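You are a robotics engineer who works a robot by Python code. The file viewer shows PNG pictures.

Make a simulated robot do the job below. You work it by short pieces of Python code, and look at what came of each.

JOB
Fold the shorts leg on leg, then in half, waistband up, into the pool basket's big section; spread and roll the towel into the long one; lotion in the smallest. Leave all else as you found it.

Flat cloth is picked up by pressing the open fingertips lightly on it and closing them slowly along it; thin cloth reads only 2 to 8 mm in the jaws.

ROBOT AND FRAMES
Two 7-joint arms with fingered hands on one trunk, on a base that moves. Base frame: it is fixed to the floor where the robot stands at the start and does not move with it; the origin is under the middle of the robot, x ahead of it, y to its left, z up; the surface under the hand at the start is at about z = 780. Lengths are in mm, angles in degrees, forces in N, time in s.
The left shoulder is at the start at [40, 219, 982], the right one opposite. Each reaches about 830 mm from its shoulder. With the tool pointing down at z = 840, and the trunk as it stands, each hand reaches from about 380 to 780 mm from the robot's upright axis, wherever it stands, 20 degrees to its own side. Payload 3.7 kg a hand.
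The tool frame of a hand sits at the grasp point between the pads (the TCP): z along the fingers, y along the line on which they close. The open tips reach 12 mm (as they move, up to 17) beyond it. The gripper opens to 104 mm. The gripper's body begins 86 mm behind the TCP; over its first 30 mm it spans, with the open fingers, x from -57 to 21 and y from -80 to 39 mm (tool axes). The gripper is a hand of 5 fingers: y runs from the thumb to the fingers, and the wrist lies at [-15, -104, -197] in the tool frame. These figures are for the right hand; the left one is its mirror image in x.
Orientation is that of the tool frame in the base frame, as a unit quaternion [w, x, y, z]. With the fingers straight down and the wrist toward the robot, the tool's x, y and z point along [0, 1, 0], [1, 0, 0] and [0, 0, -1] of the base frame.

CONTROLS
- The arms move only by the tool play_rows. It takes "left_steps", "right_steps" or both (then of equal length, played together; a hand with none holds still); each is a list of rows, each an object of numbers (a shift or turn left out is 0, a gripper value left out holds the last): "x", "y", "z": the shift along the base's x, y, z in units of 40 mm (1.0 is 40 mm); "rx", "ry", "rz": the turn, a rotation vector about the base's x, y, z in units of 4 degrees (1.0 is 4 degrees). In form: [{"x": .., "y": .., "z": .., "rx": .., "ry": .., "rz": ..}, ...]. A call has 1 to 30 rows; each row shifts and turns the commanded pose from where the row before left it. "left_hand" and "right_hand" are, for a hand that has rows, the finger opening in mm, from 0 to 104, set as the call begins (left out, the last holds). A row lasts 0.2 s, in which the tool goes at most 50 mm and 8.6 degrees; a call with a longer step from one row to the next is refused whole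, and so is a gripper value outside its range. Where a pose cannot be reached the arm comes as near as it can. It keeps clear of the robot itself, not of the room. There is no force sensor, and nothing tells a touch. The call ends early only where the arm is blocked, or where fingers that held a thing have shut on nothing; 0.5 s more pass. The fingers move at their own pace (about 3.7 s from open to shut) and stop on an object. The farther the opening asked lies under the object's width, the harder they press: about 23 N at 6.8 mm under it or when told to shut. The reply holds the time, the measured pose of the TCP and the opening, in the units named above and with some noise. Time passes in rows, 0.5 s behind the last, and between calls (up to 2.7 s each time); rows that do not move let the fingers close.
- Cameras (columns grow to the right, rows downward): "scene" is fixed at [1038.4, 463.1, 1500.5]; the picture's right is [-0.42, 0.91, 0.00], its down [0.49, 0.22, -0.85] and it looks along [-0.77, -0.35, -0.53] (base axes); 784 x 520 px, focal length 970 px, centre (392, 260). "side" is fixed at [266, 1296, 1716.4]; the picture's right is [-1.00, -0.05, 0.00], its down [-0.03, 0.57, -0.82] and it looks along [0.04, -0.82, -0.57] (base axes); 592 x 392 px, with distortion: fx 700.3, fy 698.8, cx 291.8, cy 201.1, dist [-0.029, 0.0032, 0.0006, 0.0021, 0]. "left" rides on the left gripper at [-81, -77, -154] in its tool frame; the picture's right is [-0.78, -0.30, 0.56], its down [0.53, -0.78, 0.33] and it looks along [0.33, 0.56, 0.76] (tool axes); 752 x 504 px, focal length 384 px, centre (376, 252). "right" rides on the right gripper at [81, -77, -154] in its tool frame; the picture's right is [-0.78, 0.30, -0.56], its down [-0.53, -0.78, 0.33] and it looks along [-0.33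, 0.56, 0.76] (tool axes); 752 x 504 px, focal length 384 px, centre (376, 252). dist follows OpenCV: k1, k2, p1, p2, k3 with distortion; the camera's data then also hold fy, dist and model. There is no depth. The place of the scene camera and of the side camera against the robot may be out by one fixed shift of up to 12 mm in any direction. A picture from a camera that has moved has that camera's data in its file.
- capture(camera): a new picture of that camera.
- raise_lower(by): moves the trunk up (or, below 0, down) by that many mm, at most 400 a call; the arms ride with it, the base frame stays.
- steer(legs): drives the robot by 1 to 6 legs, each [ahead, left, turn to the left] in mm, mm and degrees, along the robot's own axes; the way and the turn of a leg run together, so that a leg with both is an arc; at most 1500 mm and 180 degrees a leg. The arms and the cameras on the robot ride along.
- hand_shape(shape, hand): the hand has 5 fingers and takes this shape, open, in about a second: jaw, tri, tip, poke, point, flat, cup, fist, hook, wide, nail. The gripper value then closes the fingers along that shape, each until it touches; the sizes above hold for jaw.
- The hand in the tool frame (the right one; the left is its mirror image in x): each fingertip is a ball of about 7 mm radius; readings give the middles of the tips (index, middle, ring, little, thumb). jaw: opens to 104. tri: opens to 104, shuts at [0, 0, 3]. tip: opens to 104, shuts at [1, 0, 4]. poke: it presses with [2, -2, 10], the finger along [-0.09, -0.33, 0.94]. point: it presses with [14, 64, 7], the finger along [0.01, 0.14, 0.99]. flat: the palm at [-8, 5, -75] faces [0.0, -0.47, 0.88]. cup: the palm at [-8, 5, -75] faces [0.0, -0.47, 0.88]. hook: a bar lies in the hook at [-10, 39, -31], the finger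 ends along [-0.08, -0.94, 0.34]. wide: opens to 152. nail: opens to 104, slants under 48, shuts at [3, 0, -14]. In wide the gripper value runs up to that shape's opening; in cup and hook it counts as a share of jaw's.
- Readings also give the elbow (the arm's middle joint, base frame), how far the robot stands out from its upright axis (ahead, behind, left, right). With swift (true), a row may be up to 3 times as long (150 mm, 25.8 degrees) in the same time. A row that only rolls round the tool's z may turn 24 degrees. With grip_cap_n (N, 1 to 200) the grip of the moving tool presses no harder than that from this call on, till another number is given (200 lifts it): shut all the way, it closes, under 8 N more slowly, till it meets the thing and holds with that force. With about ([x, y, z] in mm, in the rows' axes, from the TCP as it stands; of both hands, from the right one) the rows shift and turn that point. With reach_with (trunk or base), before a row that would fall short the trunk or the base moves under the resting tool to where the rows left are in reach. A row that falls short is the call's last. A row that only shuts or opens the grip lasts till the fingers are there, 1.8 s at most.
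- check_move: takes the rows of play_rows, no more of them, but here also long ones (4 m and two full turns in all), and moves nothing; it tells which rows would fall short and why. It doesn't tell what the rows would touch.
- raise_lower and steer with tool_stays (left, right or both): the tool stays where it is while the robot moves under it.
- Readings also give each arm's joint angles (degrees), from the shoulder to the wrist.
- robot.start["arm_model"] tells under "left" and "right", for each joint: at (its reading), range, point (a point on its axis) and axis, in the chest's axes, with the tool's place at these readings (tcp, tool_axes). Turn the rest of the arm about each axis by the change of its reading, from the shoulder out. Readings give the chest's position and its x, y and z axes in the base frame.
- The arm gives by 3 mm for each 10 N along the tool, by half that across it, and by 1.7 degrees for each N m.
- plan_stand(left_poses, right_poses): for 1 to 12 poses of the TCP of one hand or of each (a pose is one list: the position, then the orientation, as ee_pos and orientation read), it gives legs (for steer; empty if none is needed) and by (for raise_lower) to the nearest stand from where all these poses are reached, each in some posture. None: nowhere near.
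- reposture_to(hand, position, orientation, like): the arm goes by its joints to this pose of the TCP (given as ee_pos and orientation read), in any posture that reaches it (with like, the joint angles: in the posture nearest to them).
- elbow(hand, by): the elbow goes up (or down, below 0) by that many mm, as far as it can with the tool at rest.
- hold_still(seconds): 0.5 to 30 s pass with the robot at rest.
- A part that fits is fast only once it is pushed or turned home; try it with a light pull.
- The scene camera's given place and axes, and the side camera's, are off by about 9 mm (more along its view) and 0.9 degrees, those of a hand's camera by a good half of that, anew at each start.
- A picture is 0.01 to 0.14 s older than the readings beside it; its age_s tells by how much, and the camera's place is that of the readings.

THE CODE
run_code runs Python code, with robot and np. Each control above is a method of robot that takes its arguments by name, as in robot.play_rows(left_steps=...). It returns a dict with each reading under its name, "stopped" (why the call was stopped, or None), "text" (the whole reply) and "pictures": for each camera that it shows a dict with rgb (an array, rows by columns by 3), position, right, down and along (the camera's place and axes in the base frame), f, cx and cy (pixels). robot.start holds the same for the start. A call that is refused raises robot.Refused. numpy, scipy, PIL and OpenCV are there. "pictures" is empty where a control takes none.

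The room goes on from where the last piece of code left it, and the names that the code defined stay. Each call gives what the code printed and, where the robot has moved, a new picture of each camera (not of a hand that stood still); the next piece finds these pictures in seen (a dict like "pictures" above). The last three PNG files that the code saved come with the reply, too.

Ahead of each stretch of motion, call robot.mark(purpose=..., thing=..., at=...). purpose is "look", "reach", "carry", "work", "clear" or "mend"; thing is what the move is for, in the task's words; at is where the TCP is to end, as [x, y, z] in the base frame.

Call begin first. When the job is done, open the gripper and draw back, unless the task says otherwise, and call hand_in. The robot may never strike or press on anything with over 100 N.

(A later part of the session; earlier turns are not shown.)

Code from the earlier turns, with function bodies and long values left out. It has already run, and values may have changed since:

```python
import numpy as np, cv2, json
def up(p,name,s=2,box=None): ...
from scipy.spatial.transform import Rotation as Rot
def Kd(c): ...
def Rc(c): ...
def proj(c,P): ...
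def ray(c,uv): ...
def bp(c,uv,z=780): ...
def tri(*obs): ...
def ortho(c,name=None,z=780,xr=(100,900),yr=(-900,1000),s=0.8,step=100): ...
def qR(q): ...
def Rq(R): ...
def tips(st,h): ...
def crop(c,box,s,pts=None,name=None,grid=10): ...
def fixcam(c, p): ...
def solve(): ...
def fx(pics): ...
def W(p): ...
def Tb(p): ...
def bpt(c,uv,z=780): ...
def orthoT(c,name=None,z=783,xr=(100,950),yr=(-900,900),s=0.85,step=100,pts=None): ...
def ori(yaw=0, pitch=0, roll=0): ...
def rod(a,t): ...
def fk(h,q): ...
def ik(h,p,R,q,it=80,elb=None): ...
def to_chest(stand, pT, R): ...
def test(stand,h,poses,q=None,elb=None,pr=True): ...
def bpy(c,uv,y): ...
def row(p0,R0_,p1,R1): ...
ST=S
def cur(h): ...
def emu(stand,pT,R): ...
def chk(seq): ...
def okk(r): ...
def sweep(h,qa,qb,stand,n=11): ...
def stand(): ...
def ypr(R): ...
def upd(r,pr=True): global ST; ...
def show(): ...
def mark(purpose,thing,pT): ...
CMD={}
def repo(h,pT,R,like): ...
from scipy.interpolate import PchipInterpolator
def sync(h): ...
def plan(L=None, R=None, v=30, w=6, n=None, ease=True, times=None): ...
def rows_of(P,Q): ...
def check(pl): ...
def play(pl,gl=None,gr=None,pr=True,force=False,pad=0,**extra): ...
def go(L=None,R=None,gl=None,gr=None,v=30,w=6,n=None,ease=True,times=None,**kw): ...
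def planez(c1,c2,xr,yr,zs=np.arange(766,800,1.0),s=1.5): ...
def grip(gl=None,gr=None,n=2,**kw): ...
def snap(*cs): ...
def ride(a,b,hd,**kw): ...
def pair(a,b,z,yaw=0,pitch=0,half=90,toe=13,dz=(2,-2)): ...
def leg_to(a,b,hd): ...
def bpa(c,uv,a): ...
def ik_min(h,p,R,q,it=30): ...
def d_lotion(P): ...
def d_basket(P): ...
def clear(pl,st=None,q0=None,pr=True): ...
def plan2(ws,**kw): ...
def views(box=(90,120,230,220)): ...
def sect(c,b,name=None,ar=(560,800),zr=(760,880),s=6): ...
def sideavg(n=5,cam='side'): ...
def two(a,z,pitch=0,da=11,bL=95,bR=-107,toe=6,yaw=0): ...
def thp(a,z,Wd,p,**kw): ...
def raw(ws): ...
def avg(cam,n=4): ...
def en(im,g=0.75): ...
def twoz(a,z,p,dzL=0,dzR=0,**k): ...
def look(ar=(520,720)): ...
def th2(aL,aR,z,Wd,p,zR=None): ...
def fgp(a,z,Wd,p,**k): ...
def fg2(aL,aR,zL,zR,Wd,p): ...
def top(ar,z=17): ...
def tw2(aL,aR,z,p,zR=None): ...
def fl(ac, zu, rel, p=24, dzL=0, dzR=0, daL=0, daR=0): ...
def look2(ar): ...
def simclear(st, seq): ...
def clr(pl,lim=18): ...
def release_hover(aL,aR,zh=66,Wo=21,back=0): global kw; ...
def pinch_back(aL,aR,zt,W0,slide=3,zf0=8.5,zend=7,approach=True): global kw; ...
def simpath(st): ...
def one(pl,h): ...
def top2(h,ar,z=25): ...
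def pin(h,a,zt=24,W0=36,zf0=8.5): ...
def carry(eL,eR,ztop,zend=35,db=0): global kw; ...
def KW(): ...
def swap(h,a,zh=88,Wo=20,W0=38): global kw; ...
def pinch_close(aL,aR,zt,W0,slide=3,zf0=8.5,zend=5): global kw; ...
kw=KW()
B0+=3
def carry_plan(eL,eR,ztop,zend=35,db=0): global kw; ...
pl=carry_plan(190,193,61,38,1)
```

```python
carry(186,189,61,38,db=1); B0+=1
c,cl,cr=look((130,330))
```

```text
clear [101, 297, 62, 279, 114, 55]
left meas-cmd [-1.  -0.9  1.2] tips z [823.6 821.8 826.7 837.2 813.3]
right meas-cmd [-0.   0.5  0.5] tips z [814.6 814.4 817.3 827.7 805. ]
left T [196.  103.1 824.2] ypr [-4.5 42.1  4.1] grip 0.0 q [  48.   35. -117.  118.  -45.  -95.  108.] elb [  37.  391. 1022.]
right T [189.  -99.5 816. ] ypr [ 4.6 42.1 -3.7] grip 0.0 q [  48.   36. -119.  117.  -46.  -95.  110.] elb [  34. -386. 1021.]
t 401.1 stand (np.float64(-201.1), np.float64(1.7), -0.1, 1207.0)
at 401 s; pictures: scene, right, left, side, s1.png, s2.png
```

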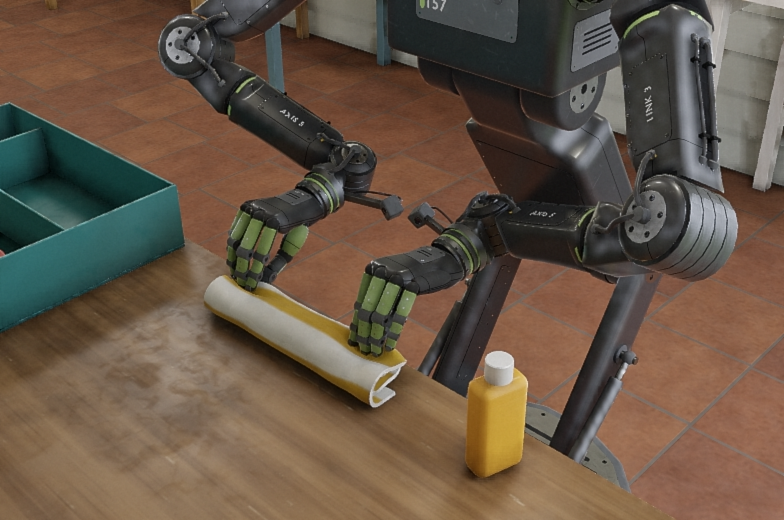

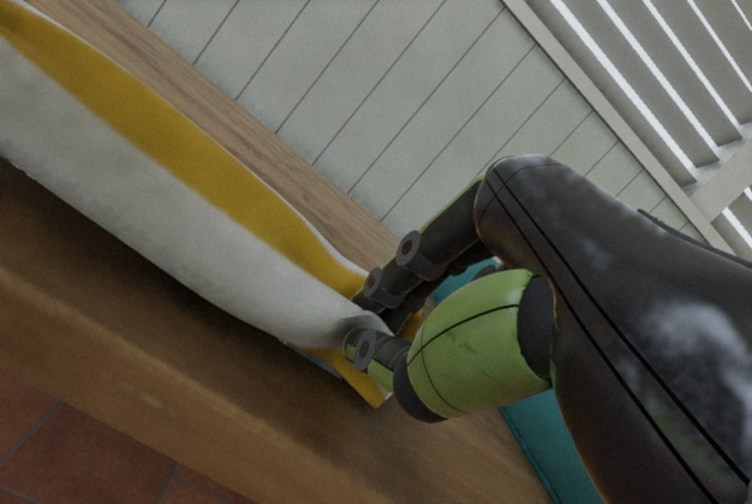

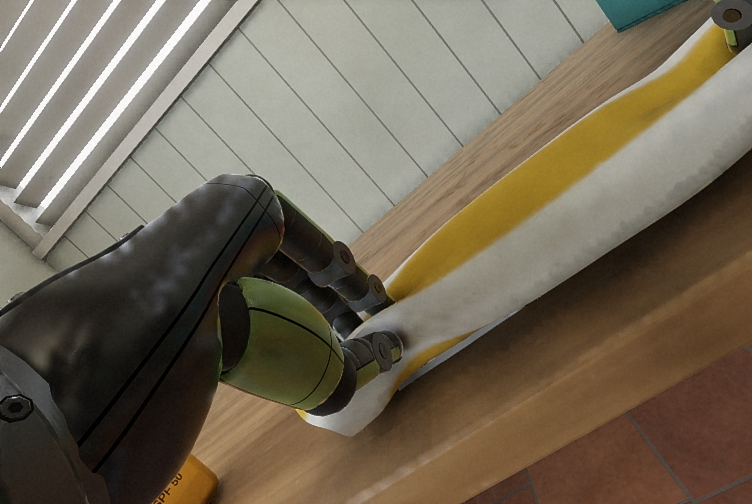

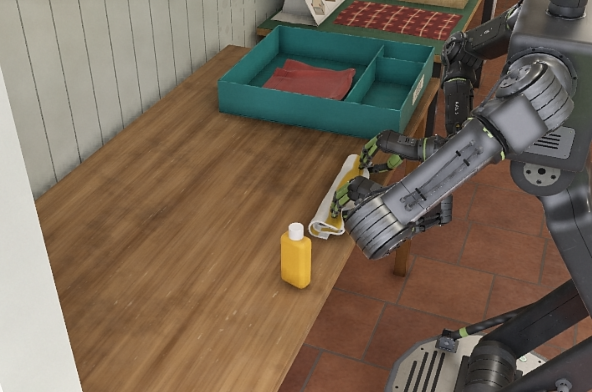

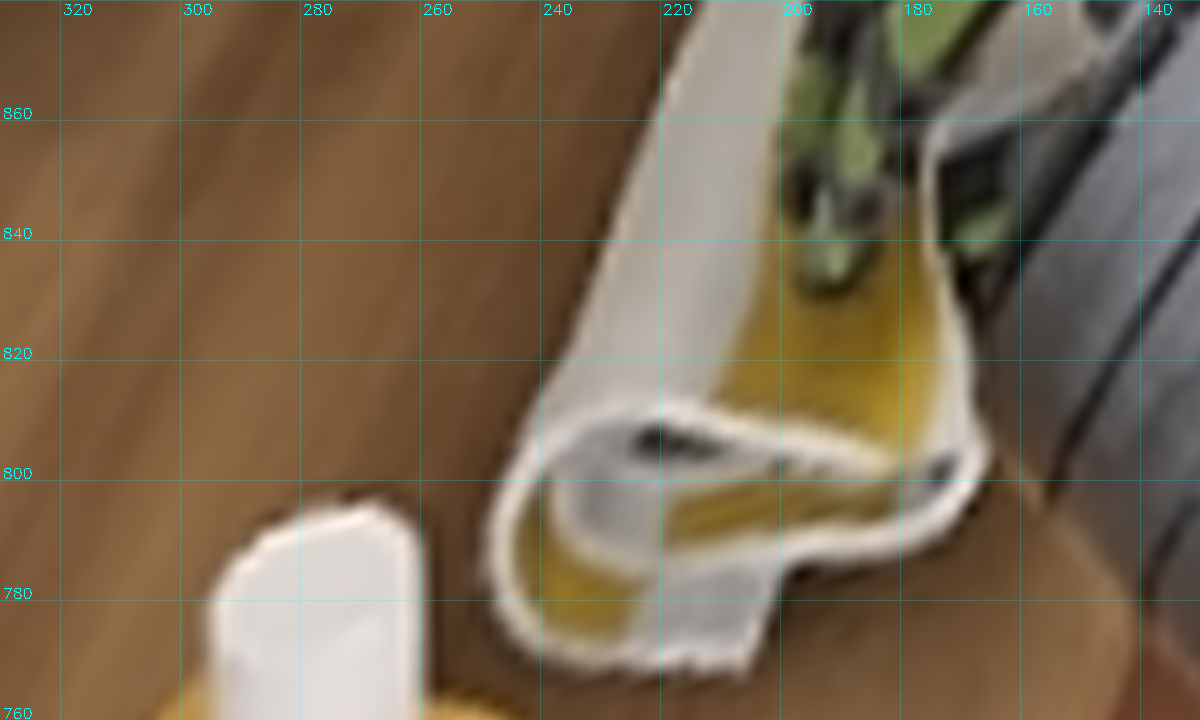

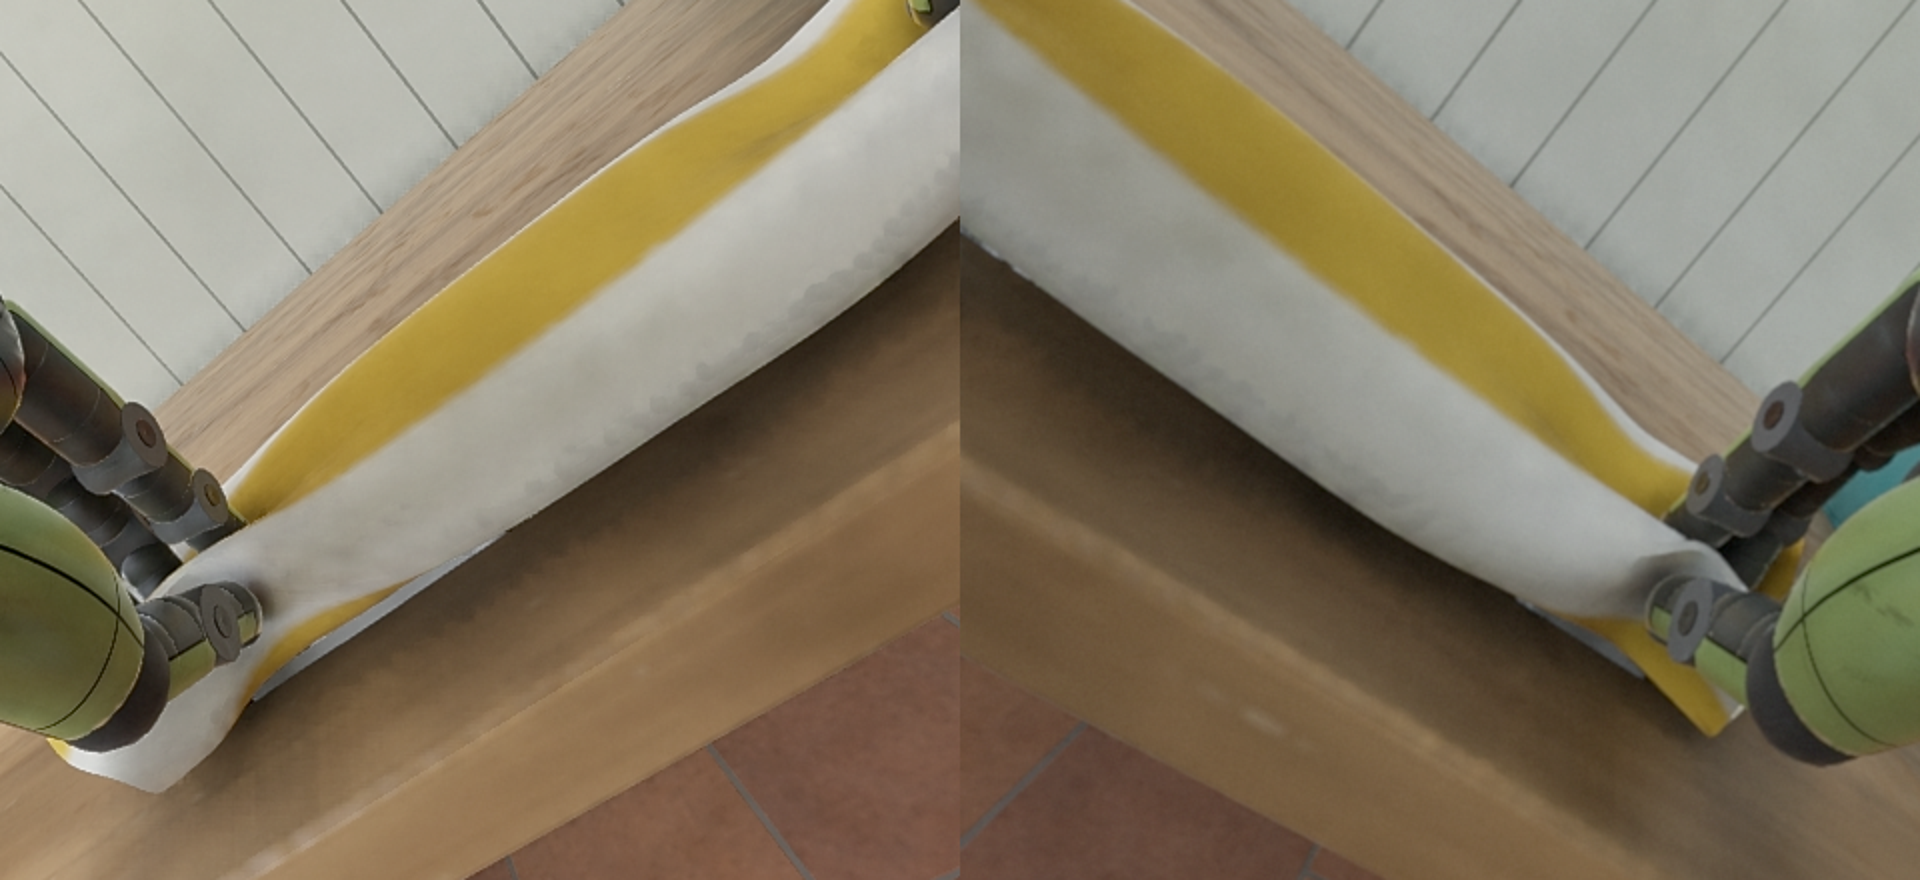

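```python
def over_plan(h,ac,zh=62,Wm=98,b=None,toe1=9,pend=2):
    # thumb slides out in front, fingers swing over the roll as the hand opens
    i=0 if h=='left' else 1
    s=CMD[h][0][0]-(11 if i==0 else 0); z0=CMD[h][0][2]-(785 if i==0 else 777.5); b0=CMD[h][0][1]
    ks=[0,3,6,9,13,18]
    A=[s,s,s-10,s-12,(s-12+ac)/2,ac]; Z=[z0,z0,z0+5,z0+20,zh+8,zh]; Pp=[42,42,39,31,17,pend]
    Bb=[b0,b0,b0,b0+(b-b0)*.2,b0+(b-b0)*.7,b]; T=[6,6,6,6+(toe1-6)*.2,6+(toe1-6)*.7,toe1]
    f=PchipInterpolator(ks,np.array([A,Z,Pp,Bb,T]).T)
    ws=[]
    for k in range(1,19):
        a,z,p,bb,t=f(k); ws.append(two(a,z,p,bL=bb,bR=bb,toe=t))
        w=min(Wm,5.6*k)/2+7.5; c,sn=np.cos(np.radians(p)),np.sin(np.radians(p))
        if k%2==0: print(k,'thumb',round(a-w*c+3*sn),round(z-w*sn-3*c),'fingers',round(a+w*c+3*sn),round(z+w*sn-3*c))
    return one(raw(ws),h)
pl=over_plan('left',197,b=100)
print(check(pl)); clear(pl)
```

```text
2 thumb 178 27 fingers 198 45
4 thumb 172 24 fingers 200 49
6 thumb 159 25 fingers 197 56
8 thumb 151 34 fingers 201 67
10 thumb 145 43 fingers 208 76
12 thumb 145 52 fingers 222 80
14 thumb 143 56 fingers 234 78
16 thumb 141 58 fingers 245 72
18 thumb 141 57 fingers 254 61
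(True, 'every row is in reach')
left {'lotion': 116, 'basket': 314, 'table': 62} end elbow [  70.  415. 1110.] q [  68.   42. -102.  124.   21.  -74.   88.]
at 401 s; pictures: scene, side
```

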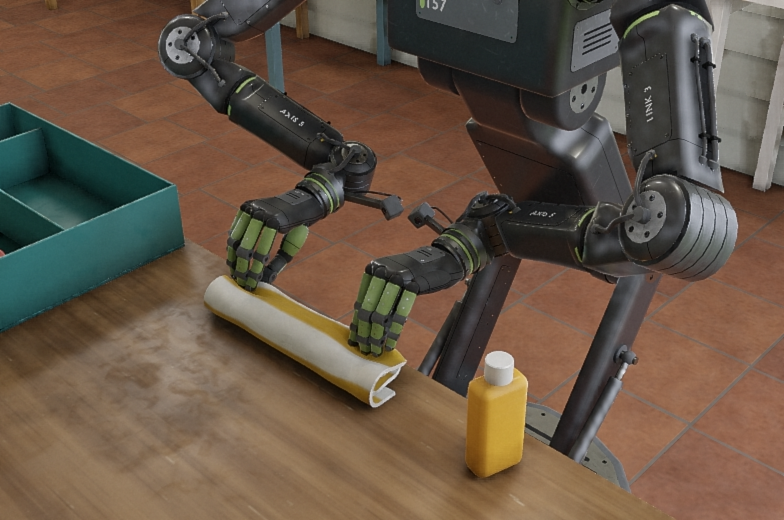

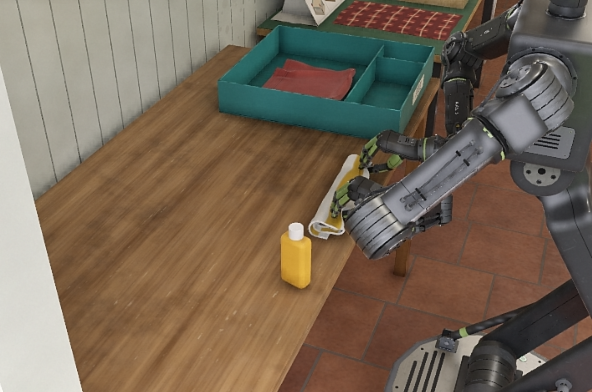

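```python
st=stand()
k2=dict(bL=100,bR=-90,toe=9)
print(chk([(st,*two(197,62,2,**k2)),(st,*two(200,16,-5,**k2)),(st,*two(215,100,0,**k2)),(st,*two(245,165,0,**k2)),(st,*two(250,22,0,**k2))])['text'][:600])
mark('reach','towel: take the whole roll',two(200,16,-5,**k2)[0][0])
play(pl,gl=98)
top2('left',(110,290),24)
```

```text
every row is in reach
left fingertips at the last pose, as now bent (base frame): [[285.0, 4.0, 800.0], [291.0, 24.0, 800.0], [297.0, 37.0, 806.0], [306.0, 50.0, 818.0], [272.0, 18.0, 804.0]]
right fingertips at the last pose, as now bent (base frame): [[217.0, -159.0, 793.0], [213.0, -174.0, 792.0], [206.0, -193.0, 799.0], [206.0, -207.0, 811.0], [199.0, -160.0, 796.0]]
left meas-cmd [-0.4 -0.6 -0.2] tips z [844.5 845.  849.2 867.1 843. ]
left T [207.6  99.4 846.8] ypr [-9.   1.7  0.4] grip 95.8 q [  66.   41. -100.  124.   21.  -76.   87.] elb [  72.  415. 1102.]
right T [189.  -99.9 815.9] ypr [ 4.6 42.1 -3.7] grip 0.0 q [  48.   36. -119.  117.  -46.  -95.  110.] elb [  34. -386. 1021.]
t 405.7 stand (np.float64(-201.1), np.float64(1.7), -0.1, 1206.7)
at 406 s; pictures: scene, left, side, s1.png, s3.png
```

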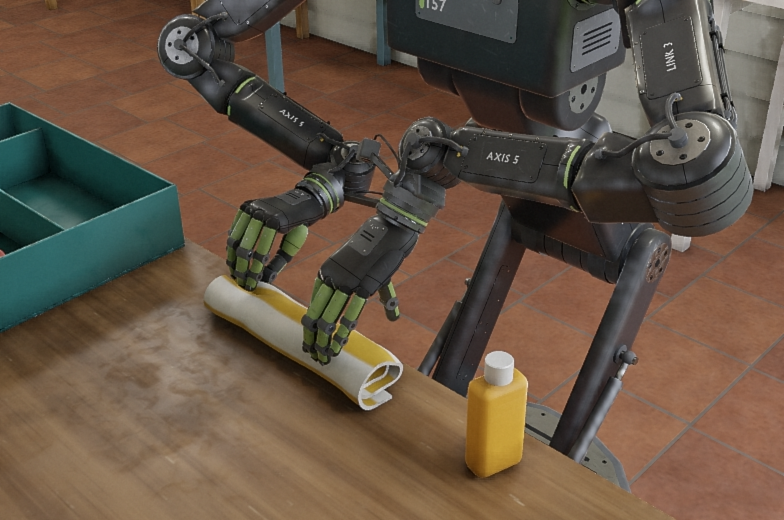

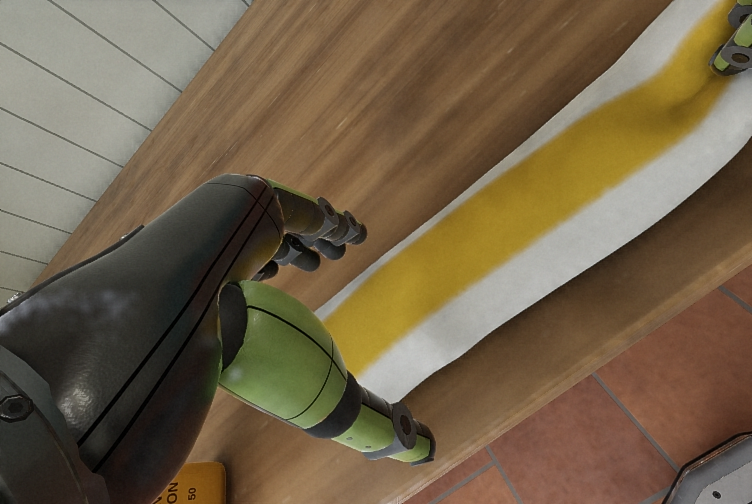

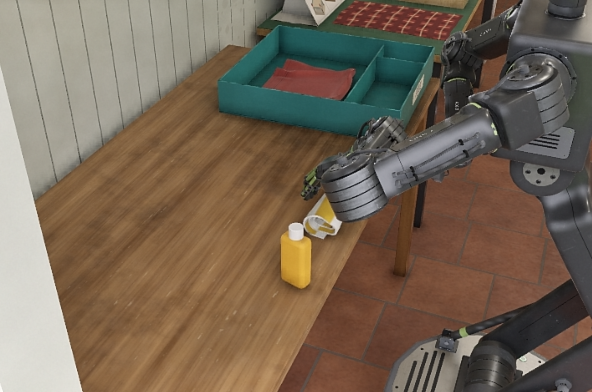

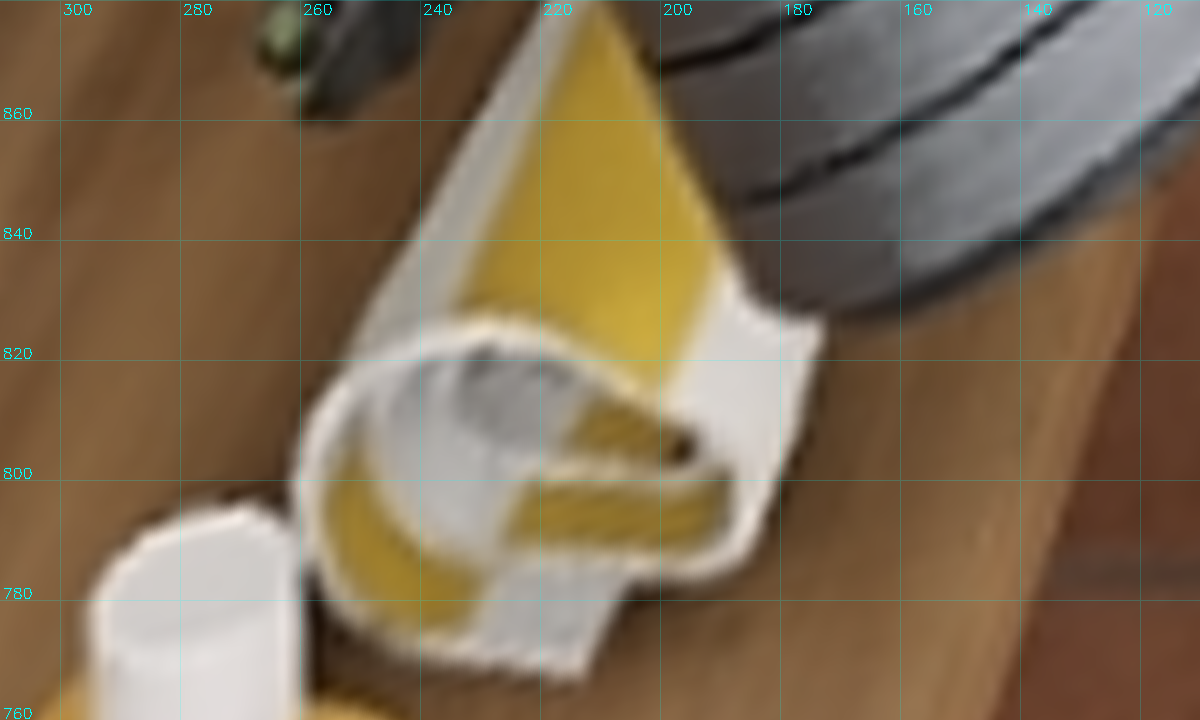

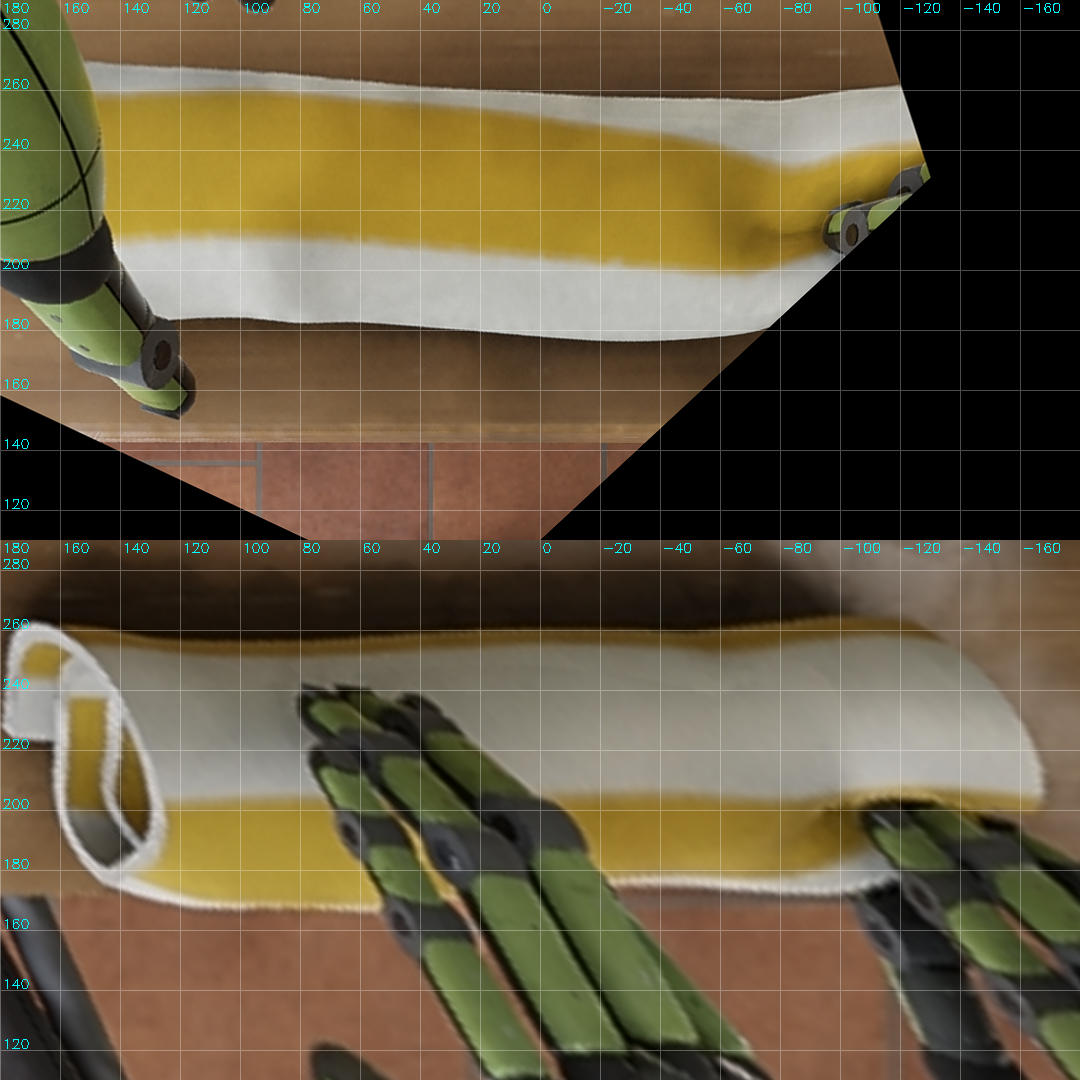

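```python
k2=dict(bL=100,bR=-90,toe=9)
mark('reach','towel: take the whole roll',two(208,16,-3,**k2)[0][0])
go(L=[two(207,48,-1,**k2)[0],two(208,16,-3,**k2)[0]],v=13)
pl=over_plan('right',209,b=-91,zh=66)
print(check(pl)); clr(pl)
n=len(pl['right'][0])
pl['left']=(np.repeat(CMD['left'][0][None],n,0),Rot.concatenate([CMD['left'][1]]*n))
mark('reach','towel: take the whole roll',two(209,16,-3,**k2)[1][0])
play(pl,gl=66,gr=98)
top2('right',(110,290),24)
```

```text
left meas-cmd [ 0.1 -0.1 -0.6] tips z [793.6 793.9 797.9 815.7 801.1]
left T [219.1  99.9 800.4] ypr [-9.  -2.8 -0.3] grip 95.8 q [  64.   39. -102.  115.   24.  -68.   85.] elb [  74.  406. 1090.]
right T [188.9 -99.9 816. ] ypr [ 4.6 42.1 -3.7] grip 0.0 q [  48.   36. -119.  117.  -46.  -95.  110.] elb [  34. -386. 1021.]
t 407.1 stand (np.float64(-201.1), np.float64(1.7), -0.1, 1206.6)
2 thumb 181 27 fingers 201 45
4 thumb 175 24 fingers 203 49
6 thumb 162 25 fingers 200 56
8 thumb 154 33 fingers 204 67
10 thumb 149 44 fingers 212 77
12 thumb 151 55 fingers 228 84
14 thumb 152 60 fingers 243 82
16 thumb 152 62 fingers 255 76
18 thumb 153 61 fingers 266 65
(True, 'every row is in reach')
clear [295, 116, 55]
right meas-cmd [0.7 0.5 0.3] tips z [841.8 841.7 845.9 863.8 840. ]
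left meas-cmd [-0.1 -0.3 -0.1] tips z [795.2 796.4 798.7 811.3 799.3]
left T [218.9  99.7 800.9] ypr [-9.  -2.8 -0.3] grip 49.6 q [  64.   39. -102.  115.   23.  -68.   86.] elb [  74.  406. 1091.]
right T [209.7 -90.5 843.8] ypr [ 9.   2.1 -0.1] grip 96.9 q [  67.   41. -102.  124.   20.  -75.   89.] elb [  74. -407. 1105.]
t 412.0 stand (np.float64(-201.1), np.float64(1.7), -0.1, 1207.6)
at 412 s; pictures: scene, right, left, side, s1.png, s3.png
```

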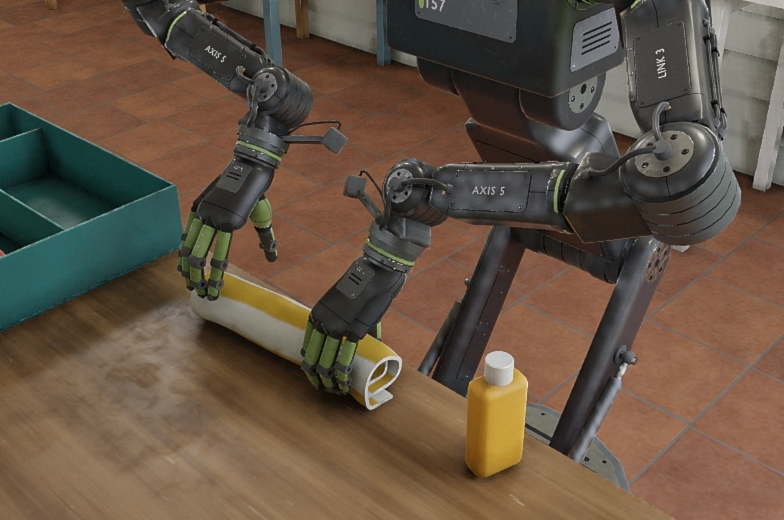

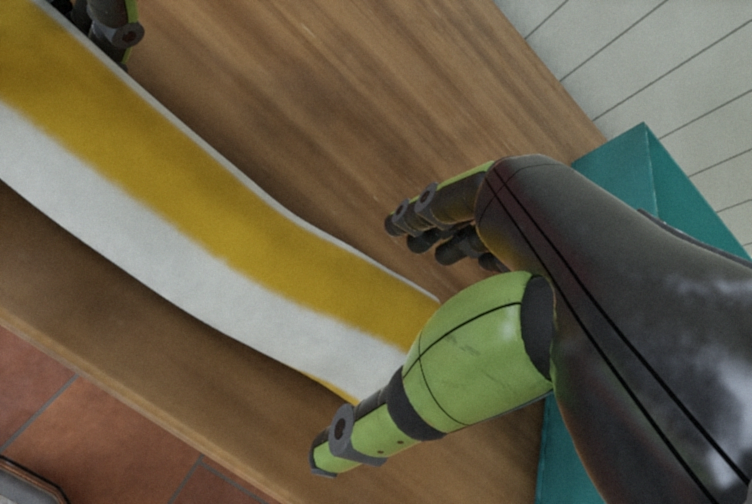

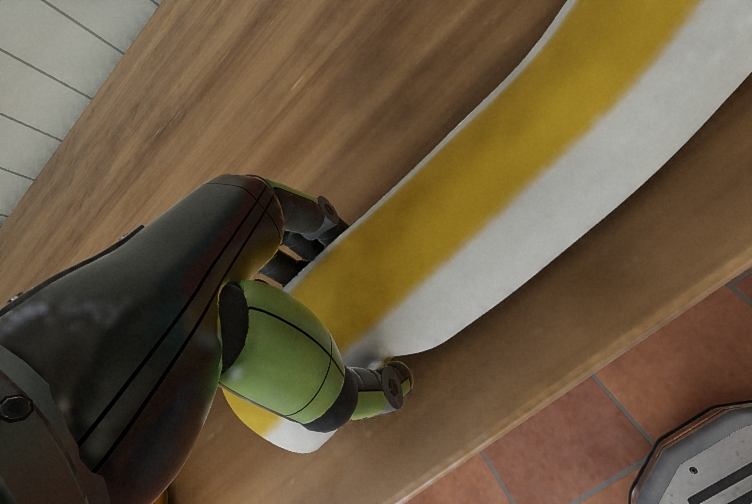

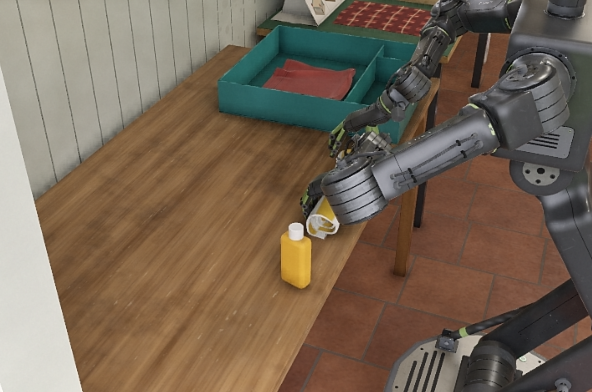

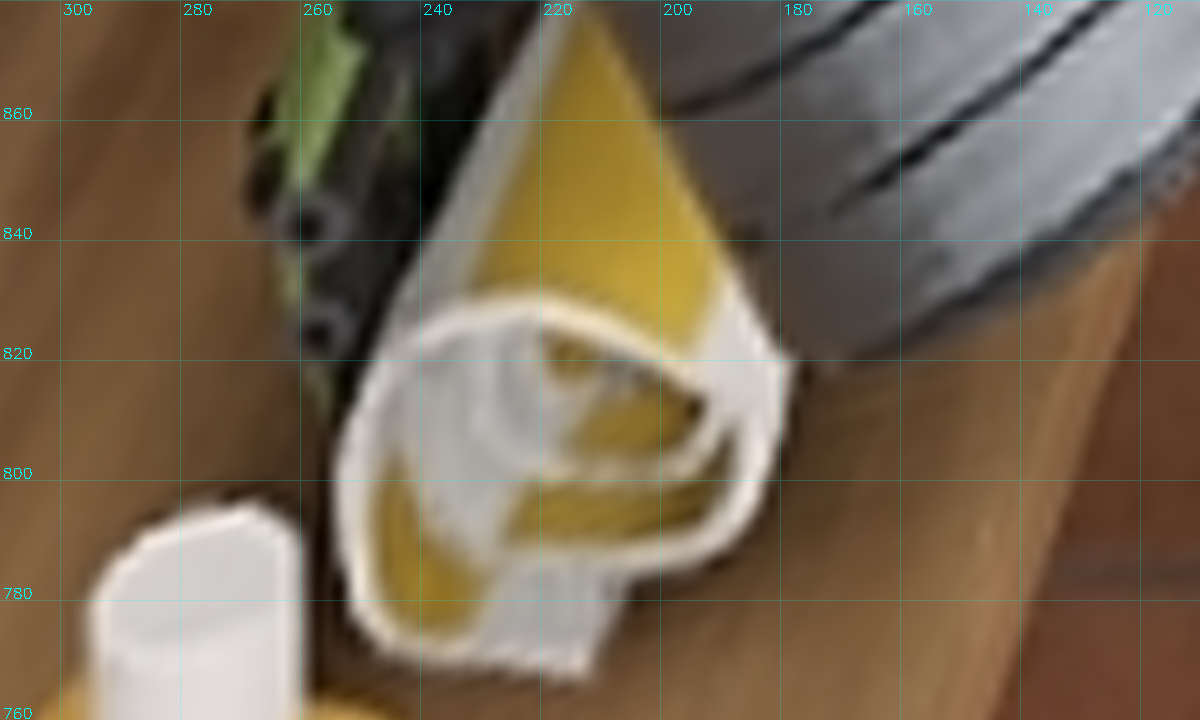

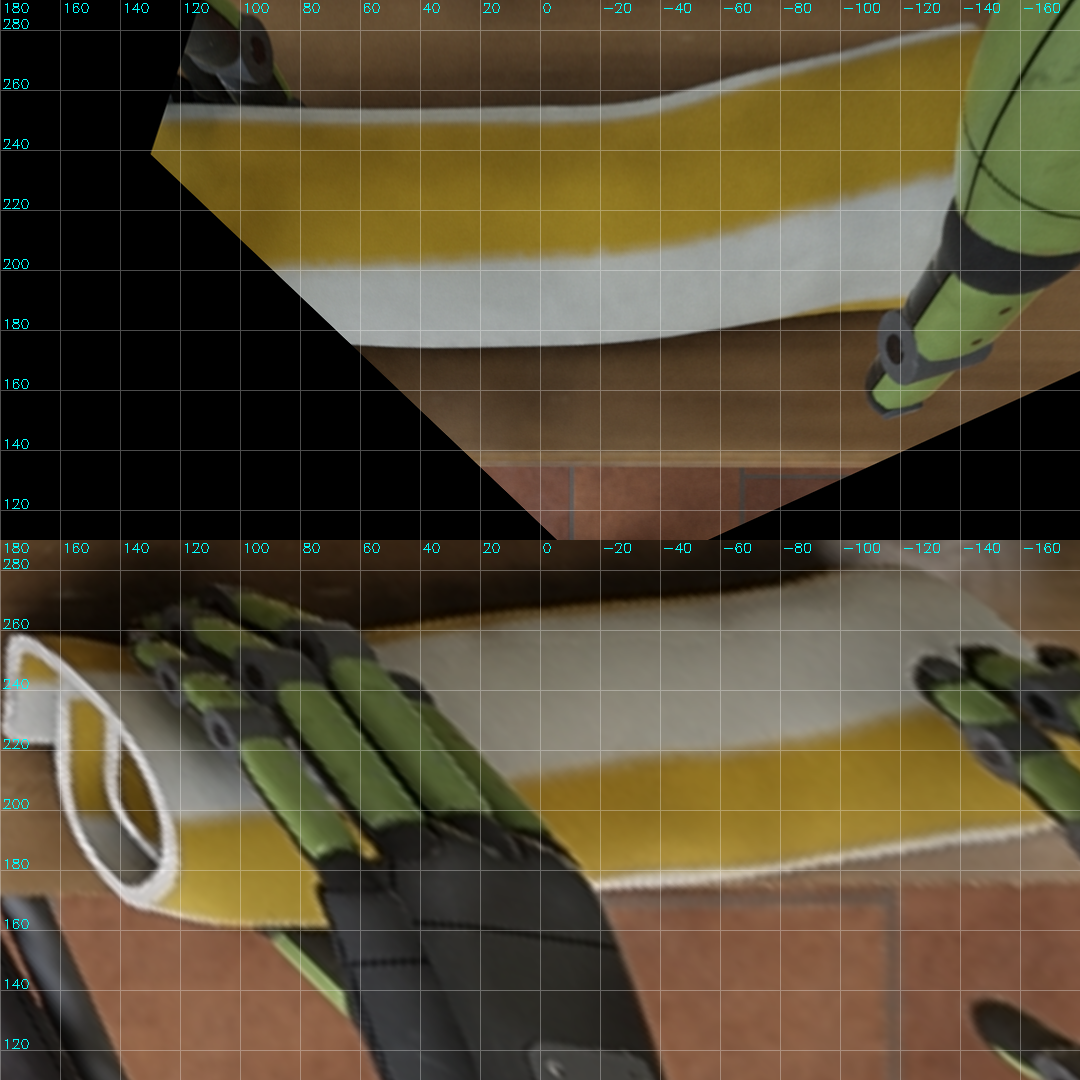

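```python
print(tips(ST,'left').round(0)); print(tips(ST,'right').round(0))
print(ST['text'] if 'text' in ST else ST.keys())
sc=avg('scene'); crop(sc,(160,200,440,430),4,None,'s1.png')
```

```text
[[268.   1. 795.]
 [274.  17. 796.]
 [278.  33. 799.]
 [287.  46. 811.]
 [214.  37. 799.]]
[[ 225. -157.  842.]
 [ 222. -175.  842.]
 [ 220. -191.  846.]
 [ 215. -206.  864.]
 [ 113. -144.  840.]]
t: 412.0
left_ee_pos: [239.4, 23.0, 800.9]
left_orientation: [-0.02, 0.857, 0.515, -0.015]
left_grip_width: 49.6
left_shape: jaw
left_fingertips: [[-6.0, 35.4, 4.0], [11.2, 33.8, 2.8], [27.2, 29.8, 0.6], [42.8, 30.8, -12.2], [0.1, -29.1, 3.0]]
left_joint angles: [64.0, 38.6, -101.5, 115.1, 23.3, -68.3, 85.5]
left_elbow: [201.9, 360.0, 1091.0]
right_ee_pos: [168.8, -153.8, 843.8]
right_orientation: [0.015, 0.766, 0.643, 0.011]
right_grip_width: 96.9
right_shape: jaw
right_fingertips: [[6.9, 55.7, 4.1], [-11.5, 56.1, 4.2], [-28.1, 57.0, 0.1], [-43.8, 55.5, -17.8], [-0.4, -56.6, 1.7]]
right_joint angles: [66.8, 40.8, -101.5, 124.2, 19.9, -74.7, 88.8]
right_elbow: [-62.9, -409.0, 1105.0]
left joints allow a turn about the tool's z of: [50.0, -110.0]
right joints allow a turn about the tool's z of: [90.0, -60.0]
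trunk travel left (down, up): [-444.0, 27.0]
robot x, y, heading: [-189.6, 67.1, -19.1]
stands out: [490.0, 310.0, 470.0, 480.0]
chest position: [-183.3, 67.3, 1207.6]
chest axes: [[0.9458, -0.3246, -0.0023], [0.3246, 0.9458, 0.0], [0.0022, -0.0007, 1.0]]
at 412 s; pictures: s1.png
```

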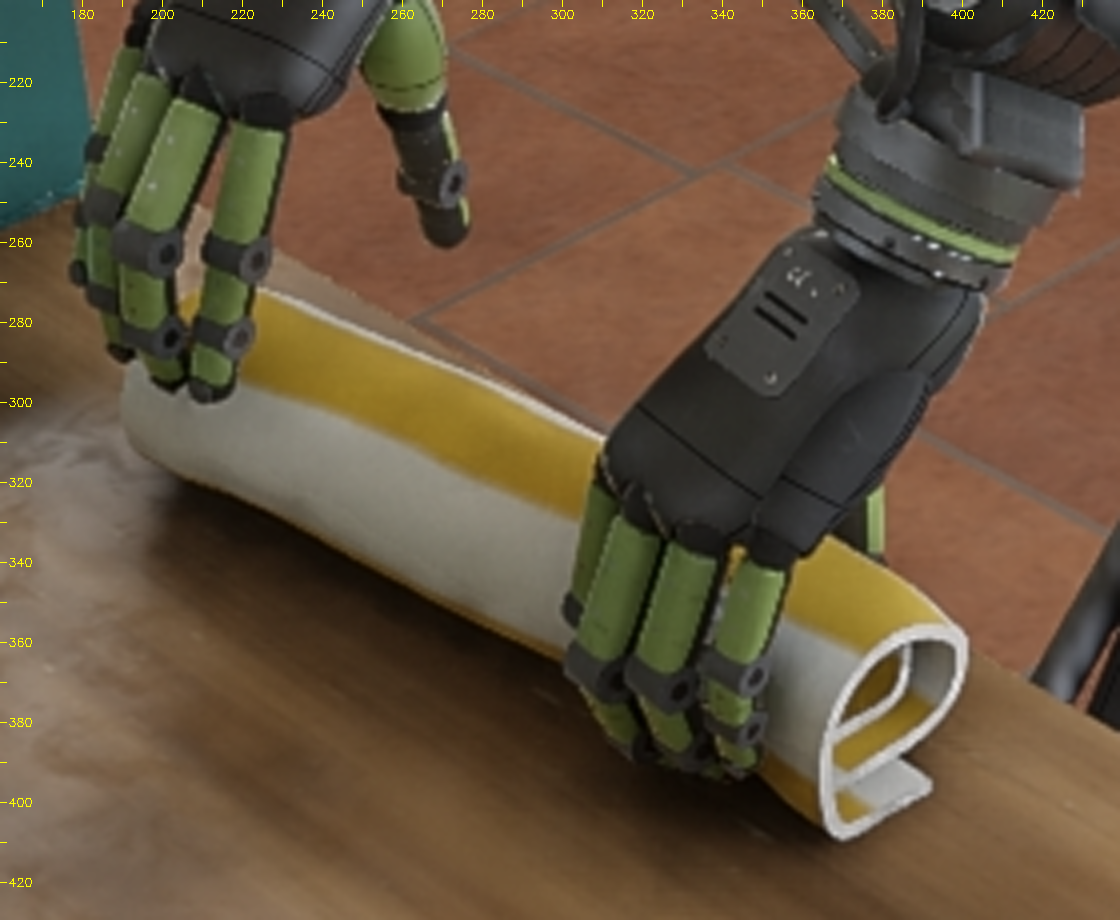

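```python
k2=dict(bL=100,bR=-91,toe=9)
mark('reach','towel: take the whole roll',two(225,19,-6,**k2)[1][0])
go(R=[two(222,64,0,**k2)[1],two(226,46,-3,**k2)[1],two(225,19,-6,**k2)[1]],v=13,pr=False) if False else play(plan(R=[two(222,65,0,**k2)[1],two(226,46,-3,**k2)[1],two(225,19,-6,**k2)[1]],v=13))
ws=[]
for k in range(1,12):
    u=min(1,k/9)
    ws.append((two(208,16,-3,**k2)[0],two(225-16*u,19-3*u,-6+3*u,**k2)[1]))
mark('reach','towel: take the whole roll',ws[-1][1][0])
play(raw(ws),gl=52,gr=52)
c,cl,cr=look((110,310))
print(ST['left_fingertips'],ST['right_fingertips'])
```

```text
right meas-cmd [ 0.2  0.2 -0.3] tips z [786.6 786.1 789.8 807.4 800.3]
left T [218.8  99.7 800.9] ypr [-9.  -2.8 -0.3] grip 49.6 q [  64.   39. -102.  115.   23.  -68.   86.] elb [  74.  406. 1091.]
right T [225.2 -90.8 796.2] ypr [ 9.  -5.9  1. ] grip 96.9 q [  66.   38. -102.  112.   29.  -66.   83.] elb [  79. -394. 1096.]
t 413.7 stand (np.float64(-201.1), np.float64(1.7), -0.1, 1207.7)
left meas-cmd [-0.2 -0.3 -0.2] tips z [794.9 795.3 797.9 811.3 799.6]
right meas-cmd [0.3 0.4 0.8] tips z [790.3 789.7 792.1 804.8 793.3]
left T [218.8  99.7 800.8] ypr [-9.  -2.8 -0.3] grip 51.4 q [  64.   39. -102.  115.   23.  -68.   86.] elb [  74.  406. 1091.]
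right T [209.3 -90.6 794.3] ypr [ 8.9 -3.   0.6] grip 32.9 q [  63.   39. -102.  116.   22.  -68.   87.] elb [  72. -398. 1087.]
t 416.0 stand (np.float64(-201.1), np.float64(1.7), -0.1, 1207.7)
[[-6.3, 34.0, 4.2], [11.7, 32.5, 3.8], [26.9, 33.9, 1.1], [43.0, 34.3, -12.4], [-0.3, -34.5, 2.9]] [[5.7, 22.3, 2.9], [-11.4, 21.8, 3.4], [-27.6, 19.3, 0.9], [-42.3, 20.5, -12.0], [1.4, -23.9, 2.3]]
at 416 s; pictures: scene, right, side, s1.png, s2.png
```

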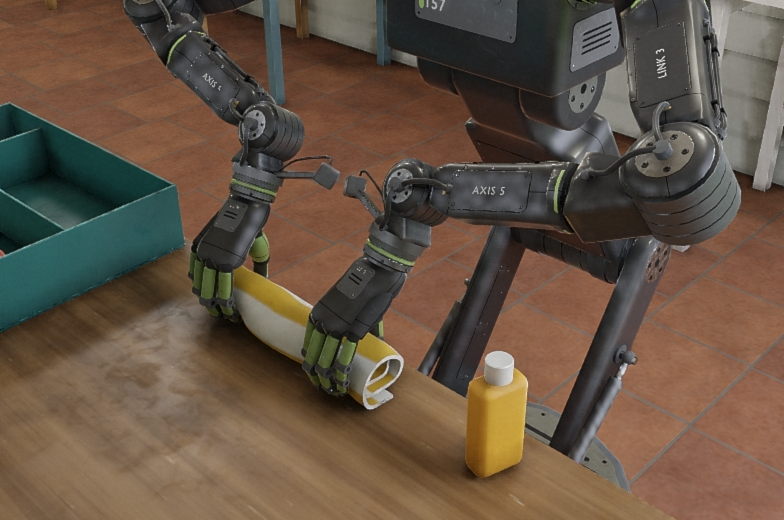

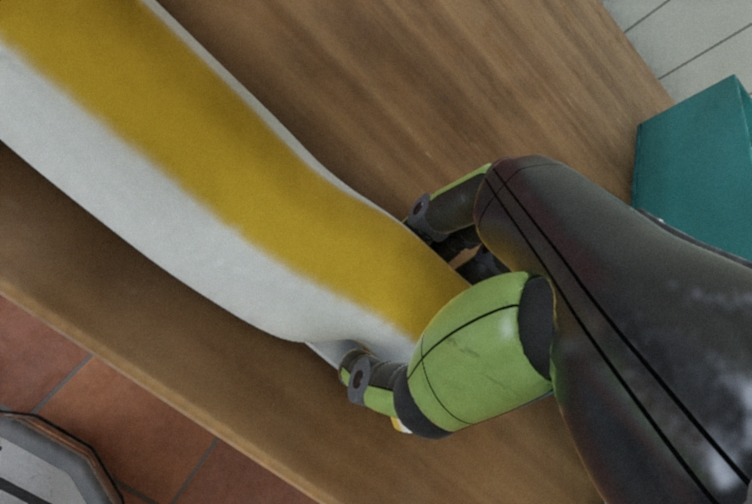

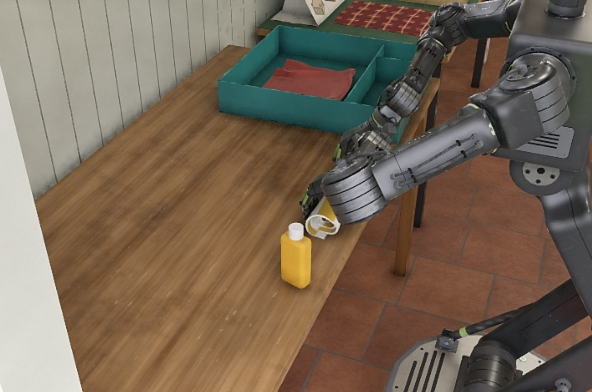

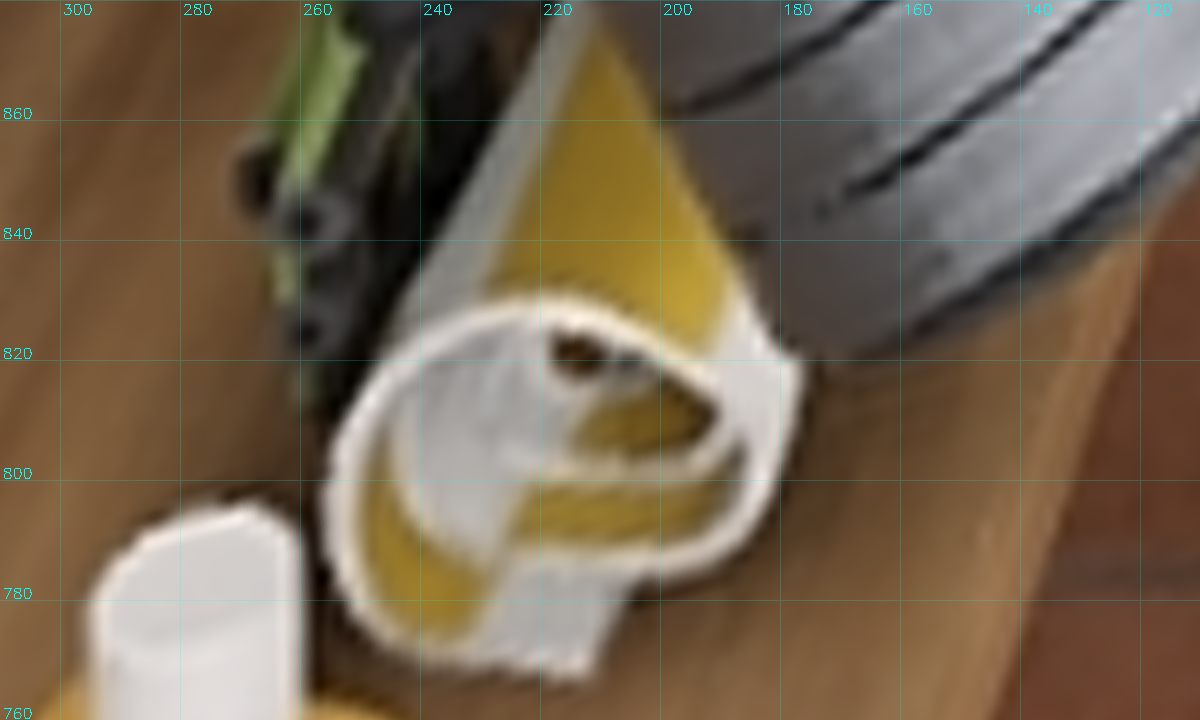

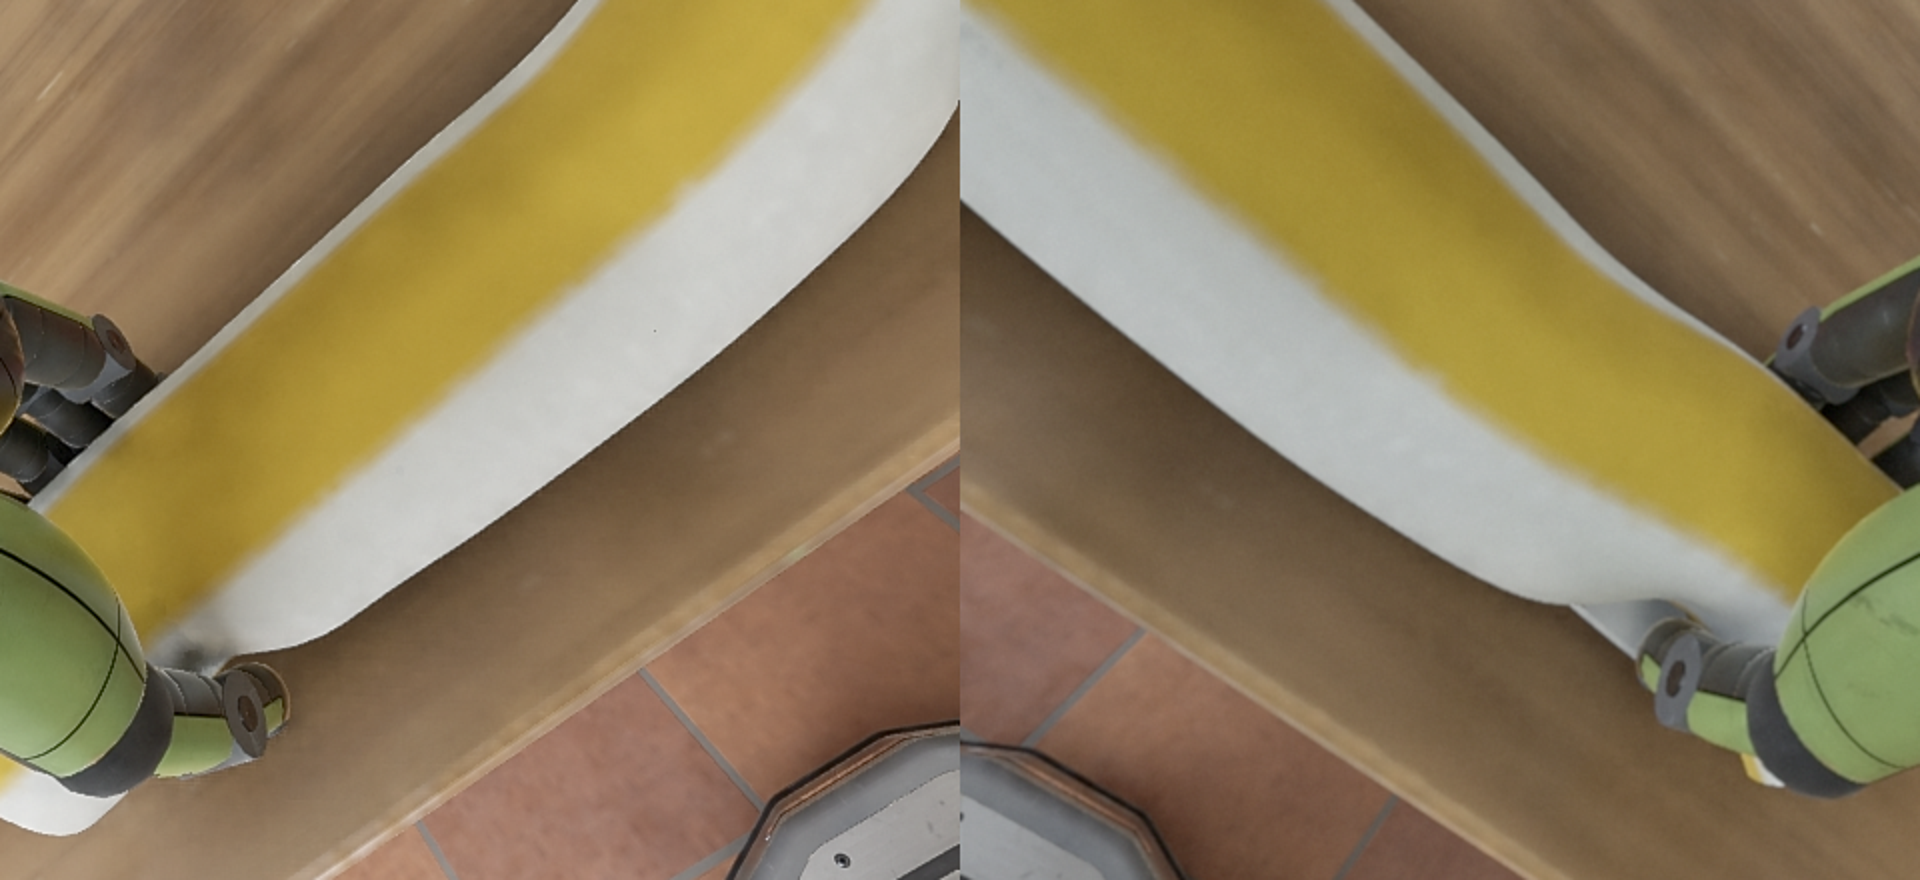

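```python
mark('carry','towel roll: lift it',two(222,62,-2,**k2)[1][0])
grip(gl=47,n=4)
pl=plan2([two(210,30,-3,**k2),two(222,62,-2,**k2)],v=12); clr(pl); play(pl)
c,cl,cr=look((130,330))
print(ST['left_fingertips'],ST['right_fingertips'])
sc=avg('scene'); crop(sc,(150,170,430,400),4,None,'s3.png')
```

```text
left T [218.6  99.6 801.3] ypr [-9.  -2.8 -0.3] grip 34.8 q [  64.   39. -102.  115.   23.  -68.   86.] elb [  74.  406. 1091.]
right T [209.2 -90.4 794.3] ypr [ 8.9 -3.1  0.6] grip 33.7 q [  63.   39. -102.  116.   22.  -68.   87.] elb [  72. -398. 1087.]
t 417.5 stand (np.float64(-201.1), np.float64(1.7), -0.1, 1207.7)
clear [105, 301, 148, 284, 125, 141]
left meas-cmd [ 0.  -0.2  0.3] tips z [841.7 842.4 845.2 858.2 845. ]
right meas-cmd [ 0.1 -0.2  0. ] tips z [836.  835.4 837.3 850.7 837.2]
left T [233.   99.8 847.3] ypr [-9.  -2.1 -0.4] grip 32.9 q [ 69.  40. -98. 118.  30. -71.  82.] elb [  80.  411. 1112.]
right T [222.1 -91.2 839.5] ypr [ 9.  -1.7  0.4] grip 33.3 q [  69.   40. -100.  120.   27.  -72.   85.] elb [  79. -404. 1111.]
t 419.4 stand (np.float64(-201.1), np.float64(1.7), -0.1, 1206.3)
[[-6.3, 23.8, 4.8], [11.8, 23.8, 4.0], [27.0, 18.2, 1.3], [41.7, 20.8, -11.9], [-0.4, -24.4, 3.2]] [[5.7, 22.3, 2.9], [-11.4, 21.8, 3.4], [-28.1, 18.8, 1.4], [-43.2, 18.5, -12.1], [0.2, -24.9, 3.1]]
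at 420 s; pictures: scene, right, left, side, s1.png, s2.png, s3.png
```

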